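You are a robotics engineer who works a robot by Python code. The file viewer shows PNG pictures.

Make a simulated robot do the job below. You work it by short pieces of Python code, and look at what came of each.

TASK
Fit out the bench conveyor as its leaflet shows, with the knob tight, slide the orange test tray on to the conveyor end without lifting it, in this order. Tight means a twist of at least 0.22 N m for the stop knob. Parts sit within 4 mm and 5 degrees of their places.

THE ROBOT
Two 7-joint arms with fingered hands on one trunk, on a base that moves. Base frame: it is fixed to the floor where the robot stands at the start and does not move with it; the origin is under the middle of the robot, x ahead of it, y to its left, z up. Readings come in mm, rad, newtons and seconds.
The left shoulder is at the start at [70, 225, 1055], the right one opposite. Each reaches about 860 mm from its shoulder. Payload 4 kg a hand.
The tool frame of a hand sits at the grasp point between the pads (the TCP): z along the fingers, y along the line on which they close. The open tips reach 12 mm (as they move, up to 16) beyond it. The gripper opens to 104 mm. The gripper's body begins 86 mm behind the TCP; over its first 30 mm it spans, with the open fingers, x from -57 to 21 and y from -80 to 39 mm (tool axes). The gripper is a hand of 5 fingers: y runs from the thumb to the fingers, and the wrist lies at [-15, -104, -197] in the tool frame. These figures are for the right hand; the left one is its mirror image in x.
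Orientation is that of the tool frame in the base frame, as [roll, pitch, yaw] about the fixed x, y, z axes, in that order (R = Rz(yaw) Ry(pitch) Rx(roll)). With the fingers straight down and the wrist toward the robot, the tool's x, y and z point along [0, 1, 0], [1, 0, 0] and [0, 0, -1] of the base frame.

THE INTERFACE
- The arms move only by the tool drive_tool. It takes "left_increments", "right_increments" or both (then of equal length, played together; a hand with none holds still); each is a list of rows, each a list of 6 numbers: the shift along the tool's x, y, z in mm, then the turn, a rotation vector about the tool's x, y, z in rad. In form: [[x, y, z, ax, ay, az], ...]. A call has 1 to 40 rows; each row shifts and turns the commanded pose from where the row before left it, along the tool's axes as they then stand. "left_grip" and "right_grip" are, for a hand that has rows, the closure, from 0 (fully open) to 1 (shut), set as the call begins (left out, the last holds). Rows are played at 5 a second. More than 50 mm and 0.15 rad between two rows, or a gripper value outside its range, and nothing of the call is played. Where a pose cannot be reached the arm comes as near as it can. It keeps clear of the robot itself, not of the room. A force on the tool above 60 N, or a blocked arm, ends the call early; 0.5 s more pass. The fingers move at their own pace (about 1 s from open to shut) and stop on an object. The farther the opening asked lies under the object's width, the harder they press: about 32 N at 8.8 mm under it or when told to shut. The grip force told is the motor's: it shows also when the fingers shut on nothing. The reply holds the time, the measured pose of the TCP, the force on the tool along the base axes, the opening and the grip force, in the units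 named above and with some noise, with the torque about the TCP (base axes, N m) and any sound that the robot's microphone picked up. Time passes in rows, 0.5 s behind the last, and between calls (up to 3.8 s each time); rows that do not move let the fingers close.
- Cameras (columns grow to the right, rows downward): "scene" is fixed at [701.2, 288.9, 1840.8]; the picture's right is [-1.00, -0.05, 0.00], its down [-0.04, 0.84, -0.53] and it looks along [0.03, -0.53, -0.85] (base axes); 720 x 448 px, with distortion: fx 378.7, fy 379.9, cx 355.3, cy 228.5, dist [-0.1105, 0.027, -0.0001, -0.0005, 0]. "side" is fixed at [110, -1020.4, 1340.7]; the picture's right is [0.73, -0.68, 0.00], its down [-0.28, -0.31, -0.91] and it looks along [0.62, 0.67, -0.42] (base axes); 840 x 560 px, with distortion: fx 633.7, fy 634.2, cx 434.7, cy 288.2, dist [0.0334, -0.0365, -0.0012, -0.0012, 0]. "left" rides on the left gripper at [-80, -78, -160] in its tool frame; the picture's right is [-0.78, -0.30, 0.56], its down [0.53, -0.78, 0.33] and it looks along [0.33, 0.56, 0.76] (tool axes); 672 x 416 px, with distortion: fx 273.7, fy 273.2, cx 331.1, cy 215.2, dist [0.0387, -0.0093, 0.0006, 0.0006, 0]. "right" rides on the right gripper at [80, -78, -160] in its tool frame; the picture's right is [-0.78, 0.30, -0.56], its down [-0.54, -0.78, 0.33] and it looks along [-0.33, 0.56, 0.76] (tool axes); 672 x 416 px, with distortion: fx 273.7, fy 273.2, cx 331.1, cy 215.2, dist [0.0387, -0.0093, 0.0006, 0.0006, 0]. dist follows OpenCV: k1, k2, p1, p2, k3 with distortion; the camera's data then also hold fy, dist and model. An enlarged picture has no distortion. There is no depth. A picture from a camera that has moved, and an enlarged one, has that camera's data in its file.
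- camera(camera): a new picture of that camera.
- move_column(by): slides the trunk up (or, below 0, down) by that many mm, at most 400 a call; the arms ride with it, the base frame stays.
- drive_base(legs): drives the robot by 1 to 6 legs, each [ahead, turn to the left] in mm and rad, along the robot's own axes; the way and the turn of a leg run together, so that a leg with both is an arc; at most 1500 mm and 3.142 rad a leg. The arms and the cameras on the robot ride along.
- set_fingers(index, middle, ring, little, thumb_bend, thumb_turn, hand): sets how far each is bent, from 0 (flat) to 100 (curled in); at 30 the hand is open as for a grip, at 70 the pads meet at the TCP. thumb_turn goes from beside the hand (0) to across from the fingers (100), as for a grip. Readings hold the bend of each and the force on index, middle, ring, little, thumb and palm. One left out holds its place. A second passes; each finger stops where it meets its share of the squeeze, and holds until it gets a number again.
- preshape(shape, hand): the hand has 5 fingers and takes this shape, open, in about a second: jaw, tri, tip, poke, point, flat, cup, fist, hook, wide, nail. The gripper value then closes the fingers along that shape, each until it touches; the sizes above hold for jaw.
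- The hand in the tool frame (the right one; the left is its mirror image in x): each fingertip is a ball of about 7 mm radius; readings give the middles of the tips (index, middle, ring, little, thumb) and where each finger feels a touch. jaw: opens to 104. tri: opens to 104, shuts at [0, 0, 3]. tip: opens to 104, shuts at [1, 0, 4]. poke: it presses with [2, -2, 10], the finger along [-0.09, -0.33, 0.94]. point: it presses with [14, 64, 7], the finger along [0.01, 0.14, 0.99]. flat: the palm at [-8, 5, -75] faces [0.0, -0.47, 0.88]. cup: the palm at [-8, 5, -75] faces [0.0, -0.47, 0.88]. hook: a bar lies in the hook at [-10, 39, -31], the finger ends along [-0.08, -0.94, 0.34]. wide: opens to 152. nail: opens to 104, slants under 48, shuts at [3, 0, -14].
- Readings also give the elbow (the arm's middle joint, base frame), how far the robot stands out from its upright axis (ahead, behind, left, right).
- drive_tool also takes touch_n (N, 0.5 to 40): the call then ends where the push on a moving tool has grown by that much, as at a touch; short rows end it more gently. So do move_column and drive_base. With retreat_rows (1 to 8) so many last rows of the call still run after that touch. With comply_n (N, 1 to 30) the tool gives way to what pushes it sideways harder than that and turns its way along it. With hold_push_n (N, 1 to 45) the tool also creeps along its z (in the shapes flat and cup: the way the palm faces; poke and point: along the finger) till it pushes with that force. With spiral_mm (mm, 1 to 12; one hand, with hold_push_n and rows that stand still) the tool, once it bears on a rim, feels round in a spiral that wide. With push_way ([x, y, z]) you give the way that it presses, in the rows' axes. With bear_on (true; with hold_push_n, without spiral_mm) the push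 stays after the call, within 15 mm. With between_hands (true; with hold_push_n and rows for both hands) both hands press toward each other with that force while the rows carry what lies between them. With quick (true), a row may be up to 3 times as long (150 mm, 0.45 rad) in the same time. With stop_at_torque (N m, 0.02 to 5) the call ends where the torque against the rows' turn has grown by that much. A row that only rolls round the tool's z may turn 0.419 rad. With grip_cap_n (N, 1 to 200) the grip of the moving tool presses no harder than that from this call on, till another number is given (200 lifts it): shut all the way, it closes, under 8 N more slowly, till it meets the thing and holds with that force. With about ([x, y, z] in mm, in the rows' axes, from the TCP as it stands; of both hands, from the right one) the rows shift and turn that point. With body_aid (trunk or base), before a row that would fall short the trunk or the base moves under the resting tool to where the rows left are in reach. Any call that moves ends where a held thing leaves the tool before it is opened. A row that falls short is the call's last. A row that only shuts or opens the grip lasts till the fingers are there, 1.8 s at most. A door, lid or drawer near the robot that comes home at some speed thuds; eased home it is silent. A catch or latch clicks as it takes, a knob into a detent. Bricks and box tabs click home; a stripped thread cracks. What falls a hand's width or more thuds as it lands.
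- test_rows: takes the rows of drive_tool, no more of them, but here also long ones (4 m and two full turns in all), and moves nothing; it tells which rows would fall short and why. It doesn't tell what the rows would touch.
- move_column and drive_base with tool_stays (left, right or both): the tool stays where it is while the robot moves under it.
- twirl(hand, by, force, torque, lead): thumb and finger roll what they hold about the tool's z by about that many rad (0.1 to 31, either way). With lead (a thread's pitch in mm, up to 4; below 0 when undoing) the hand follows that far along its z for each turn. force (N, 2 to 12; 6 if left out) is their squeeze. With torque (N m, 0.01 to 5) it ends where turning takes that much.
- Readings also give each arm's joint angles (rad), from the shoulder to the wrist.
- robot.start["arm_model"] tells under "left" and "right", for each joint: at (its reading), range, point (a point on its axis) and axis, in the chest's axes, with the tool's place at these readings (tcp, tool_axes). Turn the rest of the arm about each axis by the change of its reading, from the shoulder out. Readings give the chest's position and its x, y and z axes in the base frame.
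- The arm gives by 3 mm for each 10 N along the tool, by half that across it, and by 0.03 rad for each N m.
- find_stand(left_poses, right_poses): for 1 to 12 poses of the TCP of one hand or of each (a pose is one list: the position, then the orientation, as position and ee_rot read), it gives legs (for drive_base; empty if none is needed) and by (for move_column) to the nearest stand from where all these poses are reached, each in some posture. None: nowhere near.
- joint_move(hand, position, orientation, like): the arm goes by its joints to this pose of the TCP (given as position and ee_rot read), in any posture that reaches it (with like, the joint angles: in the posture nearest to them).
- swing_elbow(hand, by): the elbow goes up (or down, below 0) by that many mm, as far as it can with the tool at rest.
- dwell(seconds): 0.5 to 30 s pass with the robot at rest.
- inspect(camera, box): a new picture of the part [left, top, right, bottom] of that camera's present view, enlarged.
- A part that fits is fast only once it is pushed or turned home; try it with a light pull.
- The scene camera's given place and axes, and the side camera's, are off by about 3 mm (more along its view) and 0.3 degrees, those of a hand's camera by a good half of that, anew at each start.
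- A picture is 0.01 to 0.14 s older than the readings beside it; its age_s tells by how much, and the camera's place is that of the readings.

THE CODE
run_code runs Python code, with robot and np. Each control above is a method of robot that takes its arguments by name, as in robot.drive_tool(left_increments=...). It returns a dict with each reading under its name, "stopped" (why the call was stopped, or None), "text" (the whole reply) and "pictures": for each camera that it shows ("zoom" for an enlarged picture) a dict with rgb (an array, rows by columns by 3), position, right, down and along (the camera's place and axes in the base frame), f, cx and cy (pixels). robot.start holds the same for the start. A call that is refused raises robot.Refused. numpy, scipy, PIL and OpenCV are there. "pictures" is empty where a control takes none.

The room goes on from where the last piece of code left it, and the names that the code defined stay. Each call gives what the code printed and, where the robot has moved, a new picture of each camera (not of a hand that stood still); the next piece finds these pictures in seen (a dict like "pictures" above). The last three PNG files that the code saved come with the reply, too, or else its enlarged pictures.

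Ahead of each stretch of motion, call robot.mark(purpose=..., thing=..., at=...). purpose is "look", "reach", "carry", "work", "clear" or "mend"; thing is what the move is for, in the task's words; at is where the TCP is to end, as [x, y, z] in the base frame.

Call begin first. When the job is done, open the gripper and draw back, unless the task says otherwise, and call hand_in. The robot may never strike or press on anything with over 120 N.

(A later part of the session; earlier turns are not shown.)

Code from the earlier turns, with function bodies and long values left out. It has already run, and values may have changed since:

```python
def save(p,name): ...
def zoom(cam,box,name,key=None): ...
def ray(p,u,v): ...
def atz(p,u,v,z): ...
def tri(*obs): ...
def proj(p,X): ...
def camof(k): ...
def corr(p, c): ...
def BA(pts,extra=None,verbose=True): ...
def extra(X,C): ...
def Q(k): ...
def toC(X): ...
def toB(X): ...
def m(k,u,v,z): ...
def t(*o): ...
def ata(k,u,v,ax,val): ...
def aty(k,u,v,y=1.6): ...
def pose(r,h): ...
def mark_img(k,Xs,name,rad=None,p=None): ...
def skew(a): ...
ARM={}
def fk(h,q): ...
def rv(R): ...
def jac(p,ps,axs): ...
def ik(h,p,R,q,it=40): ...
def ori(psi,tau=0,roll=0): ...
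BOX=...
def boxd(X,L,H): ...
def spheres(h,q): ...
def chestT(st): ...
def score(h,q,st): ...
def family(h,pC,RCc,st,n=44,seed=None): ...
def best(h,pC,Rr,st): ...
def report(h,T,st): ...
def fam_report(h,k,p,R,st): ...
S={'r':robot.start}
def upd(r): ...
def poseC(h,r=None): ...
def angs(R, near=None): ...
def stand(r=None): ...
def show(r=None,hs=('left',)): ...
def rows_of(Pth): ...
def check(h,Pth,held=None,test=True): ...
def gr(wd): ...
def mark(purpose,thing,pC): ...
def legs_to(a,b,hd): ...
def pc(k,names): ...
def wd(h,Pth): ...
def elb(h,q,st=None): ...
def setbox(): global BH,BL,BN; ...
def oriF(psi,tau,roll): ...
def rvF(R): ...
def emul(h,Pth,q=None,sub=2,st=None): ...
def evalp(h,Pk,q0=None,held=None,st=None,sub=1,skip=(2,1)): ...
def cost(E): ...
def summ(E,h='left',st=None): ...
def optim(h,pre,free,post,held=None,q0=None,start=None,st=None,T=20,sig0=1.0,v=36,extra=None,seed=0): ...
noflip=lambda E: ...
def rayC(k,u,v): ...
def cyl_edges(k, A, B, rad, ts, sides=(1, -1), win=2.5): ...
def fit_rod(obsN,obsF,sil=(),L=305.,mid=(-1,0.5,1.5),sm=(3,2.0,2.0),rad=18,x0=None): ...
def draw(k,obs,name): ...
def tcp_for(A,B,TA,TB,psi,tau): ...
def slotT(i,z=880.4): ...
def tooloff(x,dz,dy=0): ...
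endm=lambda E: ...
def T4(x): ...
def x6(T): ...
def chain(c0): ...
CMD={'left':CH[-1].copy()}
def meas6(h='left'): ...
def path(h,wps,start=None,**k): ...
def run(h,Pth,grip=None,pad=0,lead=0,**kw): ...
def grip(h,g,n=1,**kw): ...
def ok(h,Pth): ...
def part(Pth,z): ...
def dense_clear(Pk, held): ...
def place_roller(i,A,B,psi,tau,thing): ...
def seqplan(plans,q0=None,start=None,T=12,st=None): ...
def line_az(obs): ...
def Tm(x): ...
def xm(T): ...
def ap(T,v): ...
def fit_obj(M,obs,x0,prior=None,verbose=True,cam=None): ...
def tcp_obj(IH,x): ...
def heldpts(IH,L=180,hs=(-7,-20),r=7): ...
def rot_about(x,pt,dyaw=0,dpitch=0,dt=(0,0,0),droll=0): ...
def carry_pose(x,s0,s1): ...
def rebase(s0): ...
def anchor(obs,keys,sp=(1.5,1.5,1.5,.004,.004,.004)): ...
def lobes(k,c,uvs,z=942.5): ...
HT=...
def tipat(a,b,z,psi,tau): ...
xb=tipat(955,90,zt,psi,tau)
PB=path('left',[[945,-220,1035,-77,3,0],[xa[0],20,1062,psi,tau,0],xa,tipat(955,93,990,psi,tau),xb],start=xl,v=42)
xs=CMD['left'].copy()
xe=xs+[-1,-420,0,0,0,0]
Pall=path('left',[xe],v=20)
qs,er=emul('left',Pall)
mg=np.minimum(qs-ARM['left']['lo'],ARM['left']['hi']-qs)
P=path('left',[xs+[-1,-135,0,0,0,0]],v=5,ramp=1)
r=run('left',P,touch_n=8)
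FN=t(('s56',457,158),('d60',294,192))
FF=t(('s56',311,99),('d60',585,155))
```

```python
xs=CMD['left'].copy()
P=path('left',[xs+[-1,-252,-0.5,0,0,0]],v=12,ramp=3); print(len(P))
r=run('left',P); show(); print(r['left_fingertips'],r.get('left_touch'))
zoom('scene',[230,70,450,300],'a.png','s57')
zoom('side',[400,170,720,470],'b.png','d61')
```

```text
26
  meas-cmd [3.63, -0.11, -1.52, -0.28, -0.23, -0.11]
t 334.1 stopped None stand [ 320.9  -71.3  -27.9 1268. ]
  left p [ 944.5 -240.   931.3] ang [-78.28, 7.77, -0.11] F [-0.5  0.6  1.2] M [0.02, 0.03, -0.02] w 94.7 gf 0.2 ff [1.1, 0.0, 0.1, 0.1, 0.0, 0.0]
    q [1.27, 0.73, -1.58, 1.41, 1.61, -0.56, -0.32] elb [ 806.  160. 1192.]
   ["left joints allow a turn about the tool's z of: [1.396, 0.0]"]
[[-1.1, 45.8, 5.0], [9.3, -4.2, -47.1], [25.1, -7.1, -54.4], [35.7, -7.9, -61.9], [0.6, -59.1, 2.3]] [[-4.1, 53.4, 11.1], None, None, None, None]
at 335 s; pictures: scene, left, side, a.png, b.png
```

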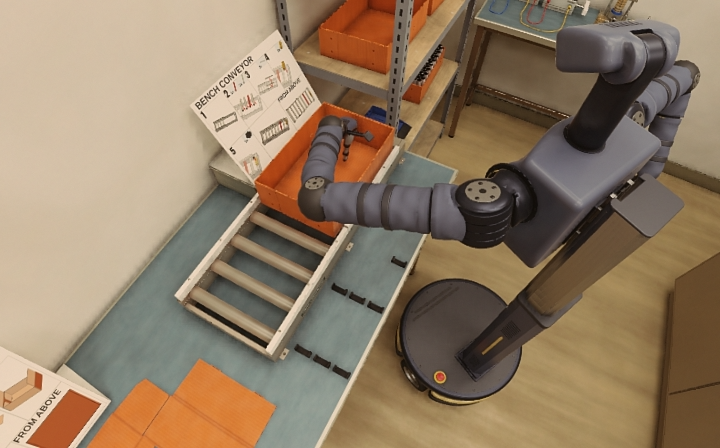

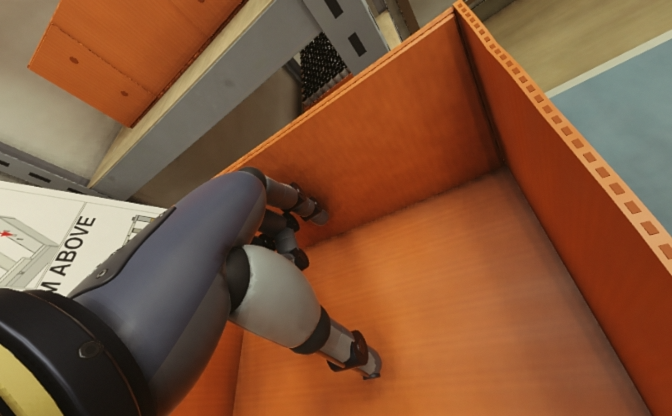

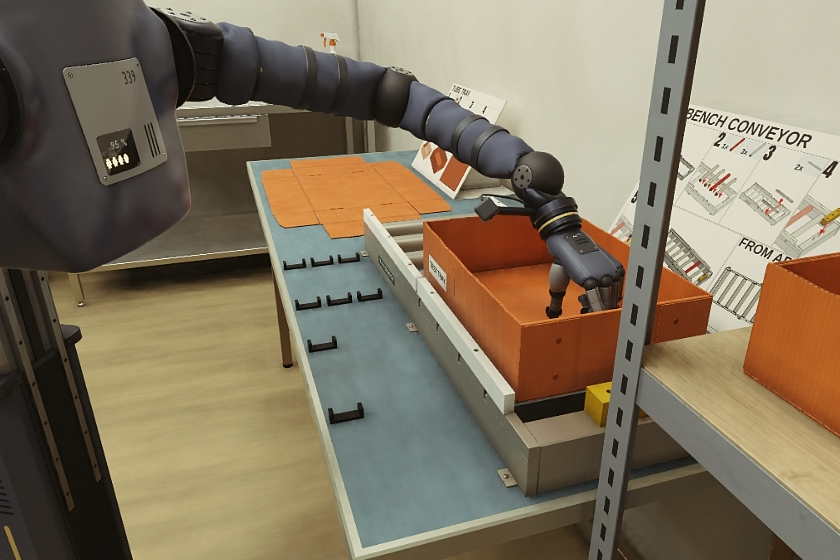

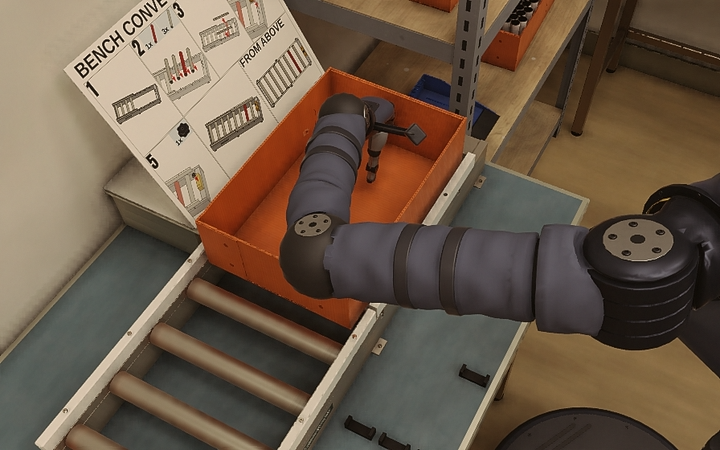

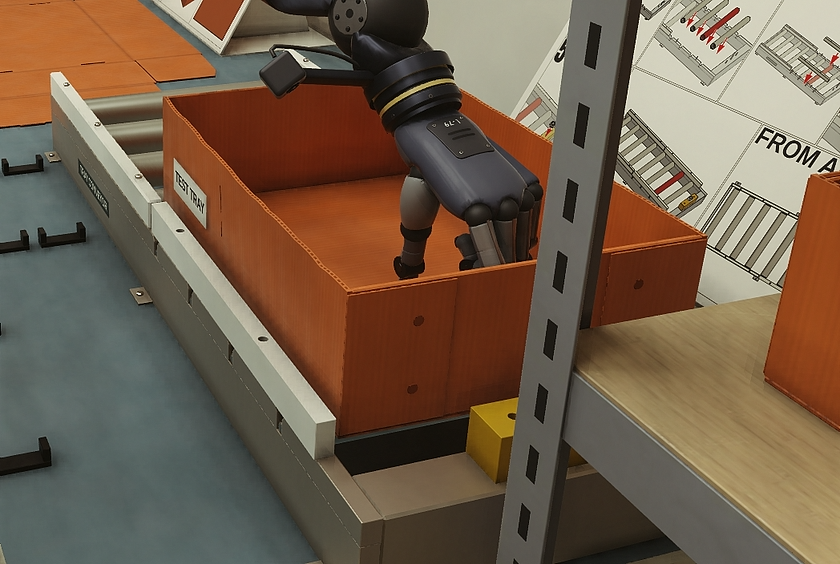

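```python
FN=t(('s57',465,117),('d61',347,292));FF=t(('s57',331,67),('d61',708,236));print(FN,FF)
print('rear',m('d61',164,97,1004.7),m('s57',196,220,1004.7))
print('bottom',m('d61',339,436,899),m('d61',339,436,902))
print(meas6(),CMD['left'])
```

```text
(array([ 820.5, -310. , 1005. ]), [1.7, 1.7]) (array([1080. , -315.3, 1004.7]), [0.0, 0.0])
rear [ 825.7   78.4 1004.7] [1086.6   74.5 1004.7]
bottom [ 820.1 -308.7  899. ] [ 818.1 -312.6  902. ]
[ 944.5 -240.   931.3  -78.3    7.8   -0.1] [ 940.9 -239.9  932.8  -78.     8.     0. ]
at 335 s; pictures: none, as the robot has not moved
```

```python
xs=CMD['left'].copy()
mark('work','orange test tray',xs+[0,-40,0,0,0,0])
P=np.array([xs+[0,-d,0.03*d,0,0,0] for d in np.cumsum([0,2,3,4,4,4,4,3,3,3,2,2,2,2,2,1.5,1.5])])
r=run('left',P,touch_n=2.0); show(); print(r['left_fingertips'],r.get('left_touch'))
zoom('scene',[230,70,450,300],'a.png','s58')
zoom('side',[400,170,720,470],'b.png','d62')
zoom('side',[490,310,650,450],'c.png','d63')
```

```text
meas-cmd [0.0, 0.0, 0.0, 0.0, 0.0, 0.0]
t 337.6 stopped stopped in row 11 (left hand): the force on the tool changed by as much as was asked; the commanded pose now lies on the row's line, as far along as the tool got stand [ 320.8  -70.8  -27.9 1268. ]
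  left p [ 943.7 -269.8  932.9] ang [-78.28, 7.77, 0.0] F [ 0.2  3.8 -0.5] M [0.04, -0.0, 0.01] w 93.2 gf 0.2 ff [3.5, 0.1, 0.0, 0.0, 0.0, 0.0]
    q [1.28, 0.65, -1.58, 1.35, 1.59, -0.57, -0.29] elb [ 806.  134. 1186.]
   ["left joints allow a turn about the tool's z of: [1.222, 0.0]", "stopped in row 11 (left hand): the force on the tool changed by as much as was asked; the commanded pose now lies on the row's line, as far along as the tool got"]
[[-0.5, 48.3, 4.9], [9.3, -4.2, -47.1], [25.1, -7.1, -54.4], [35.7, -7.9, -61.9], [0.6, -59.1, 2.3]] [[-2.7, 53.9, 10.7], None, None, None, None]
at 339 s; pictures: scene, left, side, a.png, b.png, c.png
```

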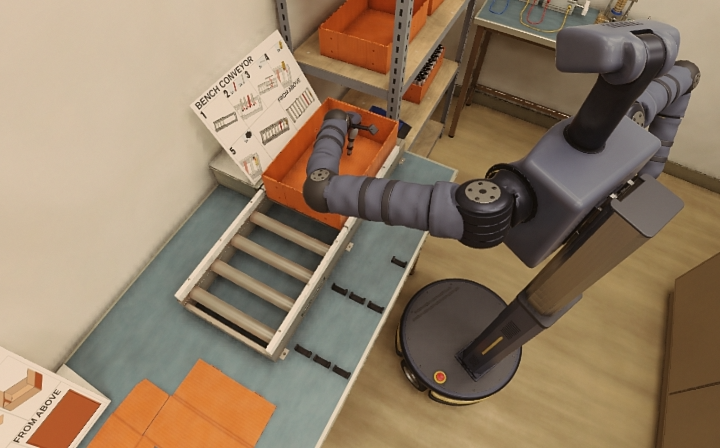

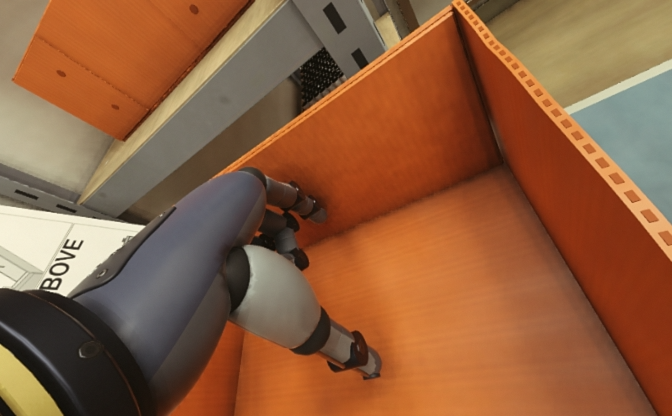

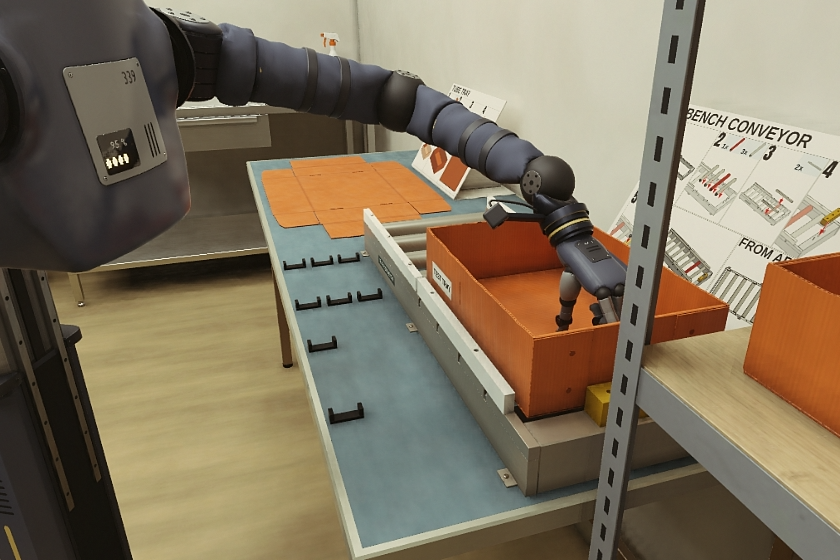

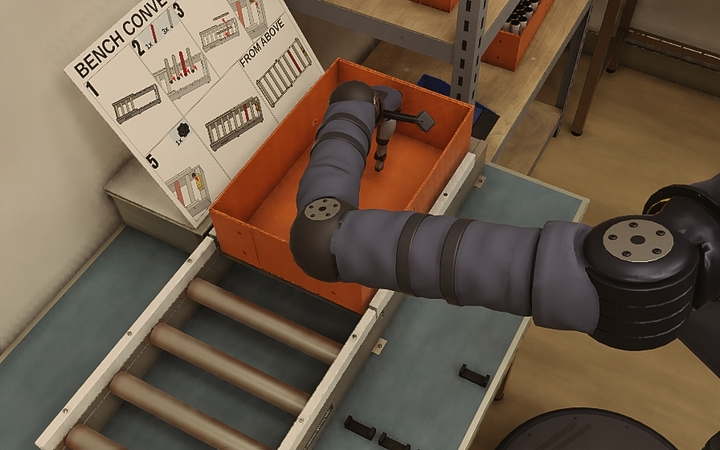

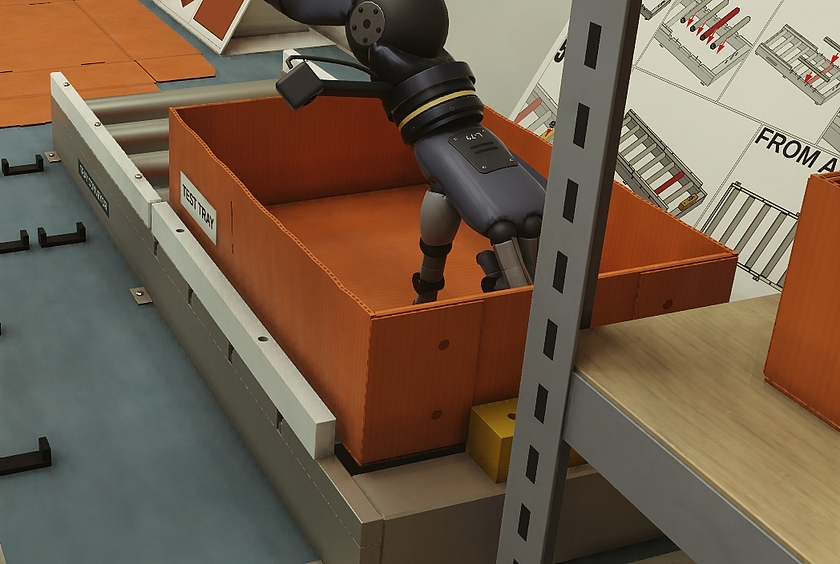

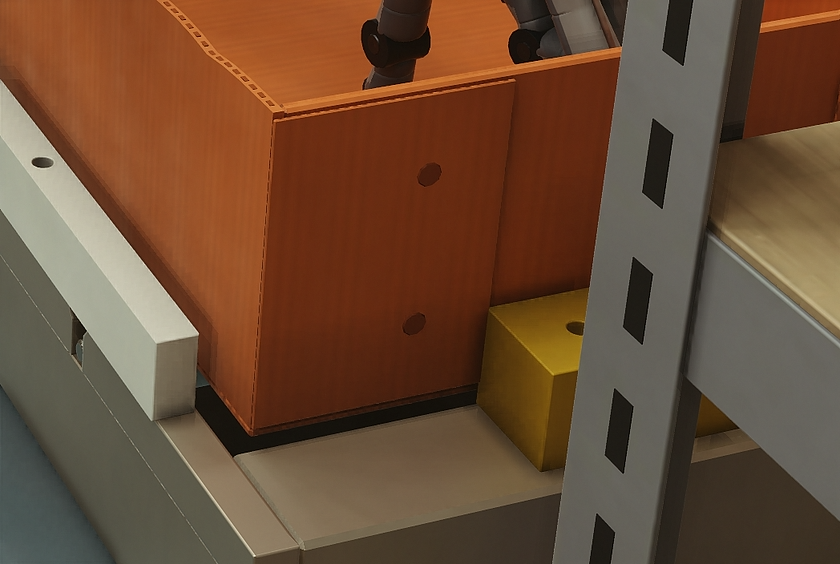

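```python
FN=t(('s58',473,107),('d62',372,315));FF=t(('s58',338,58),('d62',737,253));print(FN,FF)
print('rear',m('d62',170,107,1004.7),m('s58',210,208,1004.7))
print('bottom',m('d63',253,434,898.5),'stop corner',m('d63',489,307,926.5))
for k in ('tF','tN','tX','tR'):
    lo,hi=BOX[k];BOX[k]=([lo[0]-2,lo[1]-396,lo[2]],[hi[0]-2,hi[1]-396,hi[2]])
setbox()
x0=CMD['left'].copy()
xe=np.array([830,-110,1130,-62,8,0.])
PC=path('left',[x0+[0,22,4,0,0,0],x0+[-3,45,60,0,0,0],[915,-185,1075,-74,8,0],xe],v=40,ramp=4)
EC=evalp('left',PC,held=HT);summ(EC);dense_clear(PC,HT);print(ok('left',PC),PC.round().tolist())
```

```text
(array([ 820.6, -340.1, 1004. ]), [0.1, 0.1]) (array([1080.9, -341.6, 1004.4]), [0.3, 0.3])
rear [ 822.4   50.8 1004.7] [1081.6   45.7 1004.7]
bottom [ 819.7 -341.8  898.5] stop corner [ 894.1 -342.1  926.5]
 n 12 err 0.7 lim 0.25 j 4 row 12 room 50 self 186 held 42 dqmax 0.14 qend [1.66, 1.28, -1.51, 2.26, 1.34, -0.95, 0.49] elb [ 732.  318. 1279.] cost 4.7
 dense [(38, 'tF'), (39, 'tF')]
True [[944.0, -270.0, 933.0, -78.0, 8.0, 0.0], [944.0, -265.0, 933.0, -78.0, 8.0, 0.0], [944.0, -251.0, 936.0, -78.0, 8.0, 0.0], [943.0, -237.0, 954.0, -78.0, 8.0, 0.0], [941.0, -227.0, 986.0, -78.0, 8.0, 0.0], [936.0, -213.0, 1021.0, -78.0, 8.0, 0.0], [925.0, -198.0, 1055.0, -76.0, 8.0, 0.0], [909.0, -178.0, 1084.0, -73.0, 8.0, 0.0], [886.0, -155.0, 1106.0, -70.0, 8.0, 0.0], [863.0, -136.0, 1120.0, -67.0, 8.0, 0.0], [845.0, -121.0, 1127.0, -64.0, 8.0, 0.0], [834.0, -113.0, 1129.0, -63.0, 8.0, 0.0], [830.0, -110.0, 1130.0, -62.0, 8.0, 0.0]]
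at 341 s; pictures: scene, side
```

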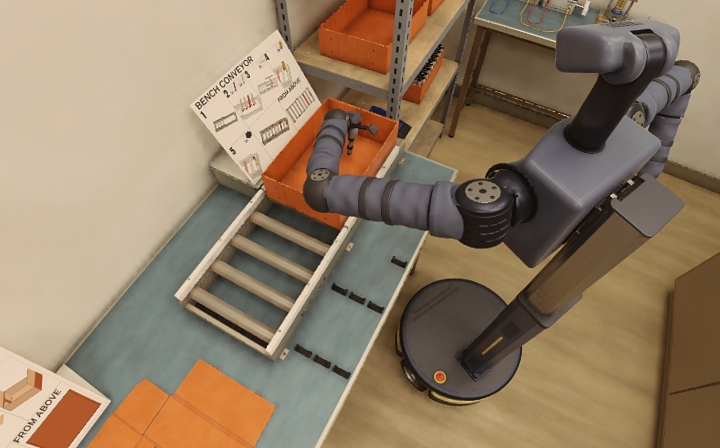

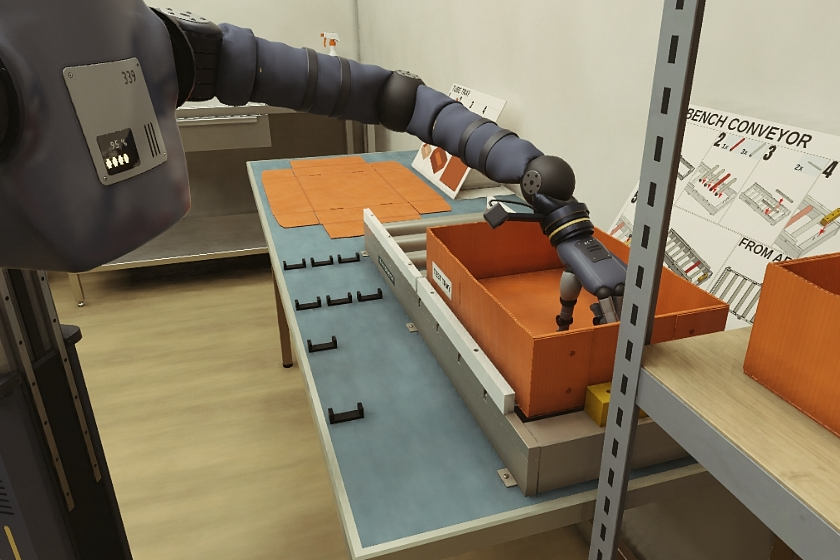

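```python
mark('clear','orange test tray',xe)
r=run('left',PC); show(hs=('left','right'))
zoom('scene',[230,70,450,300],'a.png','s59')
zoom('side',[400,170,760,500],'b.png','d64')
zoom('side',[490,310,650,450],'c.png','d65')
```

```text
meas-cmd [1.57, -0.7, -0.3, -0.18, 0.06, 0.06]
t 343.6 stopped None stand [ 321.3  -71.9  -27.9 1271.8]
  left p [ 831.6 -110.7 1129.7] ang [-62.18, 8.06, 0.06] F [ 0.3 -1.  -0.2] M [-0.01, 0.0, 0.01] w 97.6 gf 0.0 ff [0.0, 0.1, 0.0, 0.0, 0.0, 0.1]
    q [1.56, 1.28, -1.42, 2.26, 1.33, -0.96, 0.48] elb [ 735.  317. 1275.]
  right p [ 209.4 -519.7  851.6] ang [-27.86, 20.26, -0.11] F [-0.3 -0.3 -1.2] M [-0.04, -0.01, 0.04] w 103.3 gf 0.1 ff [0.0, 0.0, 0.0, 0.1, 0.1, 0.1]
    q [-0.6, 1.62, -1.42, 1.99, -1.52, -1.45, 2.77] elb [ 126. -596. 1271.]
   ["left joints allow a turn about the tool's z of: [3.491, -2.269]"]
at 345 s; pictures: scene, left, side, a.png, b.png, c.png
```

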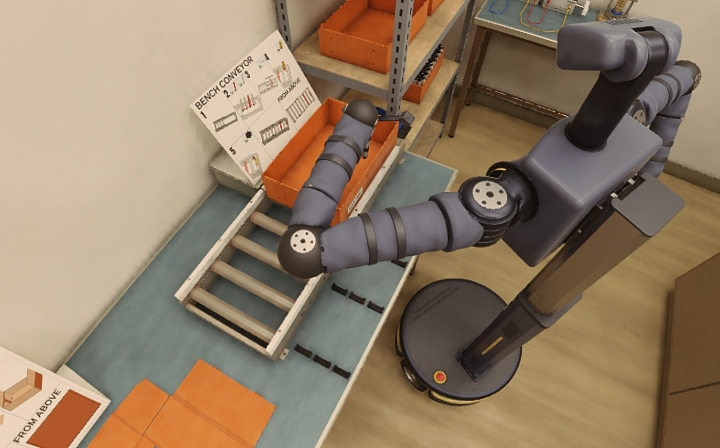

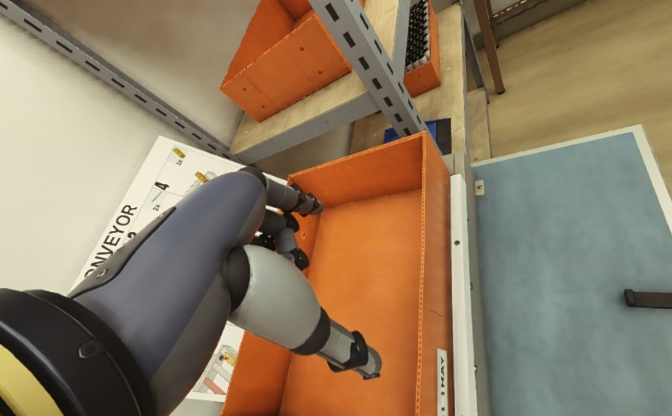

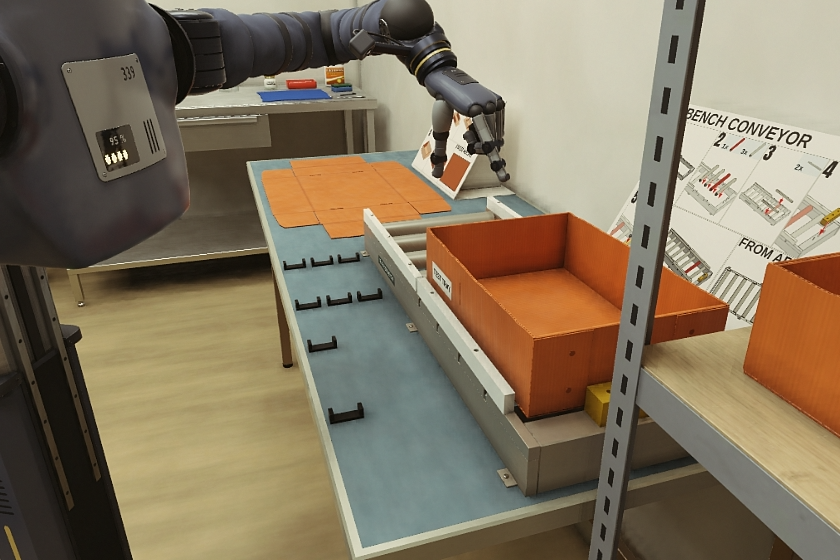

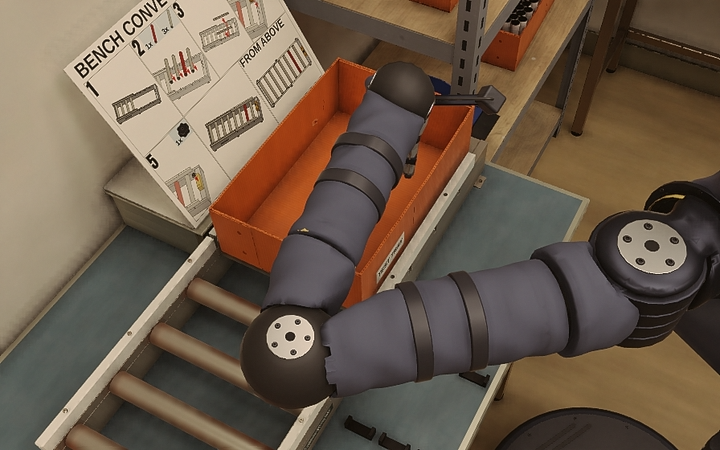

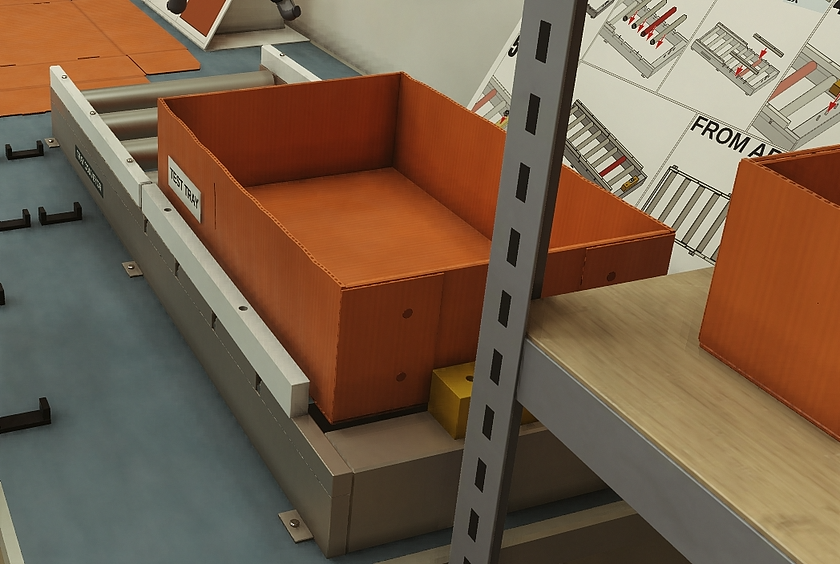

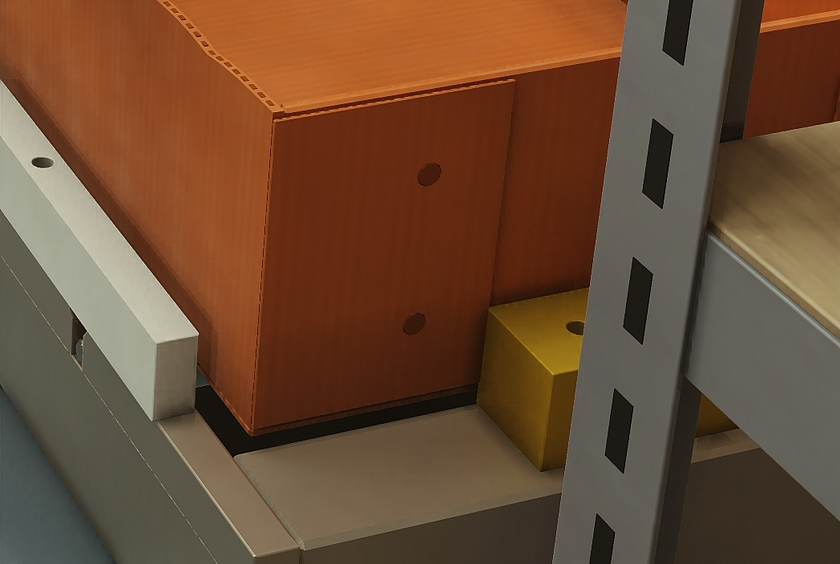

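```python
from PIL import Image
ps=robot.start['pictures']
a=np.asarray(ps['scene']['rgb']).astype(np.uint8);b=np.asarray(seen['scene']['rgb']).astype(np.uint8)
Image.fromarray(np.hstack([a,b])).save('a.png')
a=np.asarray(ps['side']['rgb']).astype(np.uint8);b=np.asarray(seen['side']['rgb']).astype(np.uint8)
Image.fromarray(np.hstack([a,b])).save('b.png')
zoom('side',[395,265,535,425],'c.png','d66')
```

```text
at 347 s; pictures: a.png, b.png, c.png
```

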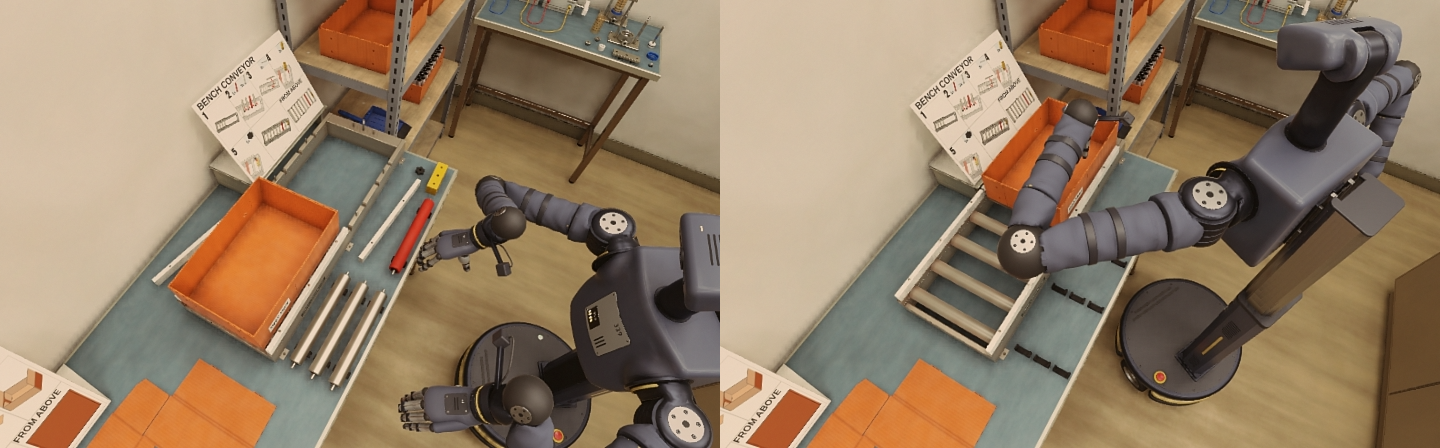

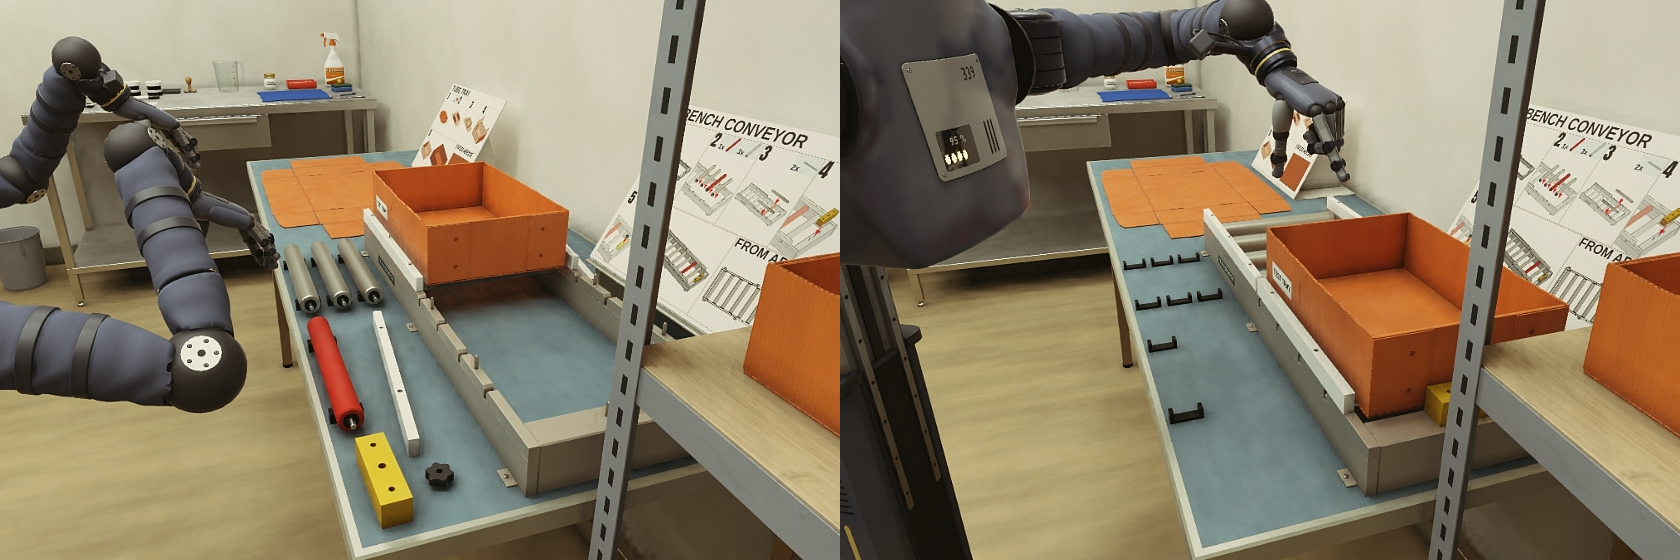

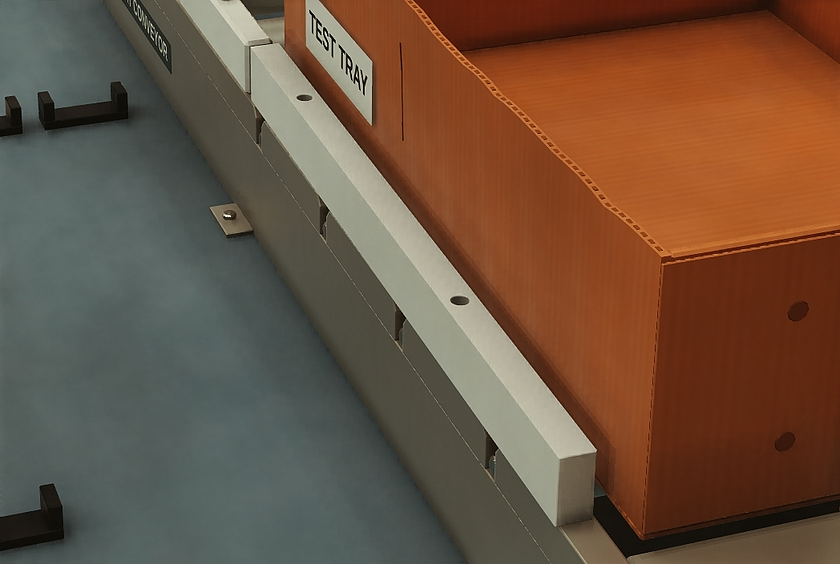

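Request:
hand_in()

```text
Handed in.
```

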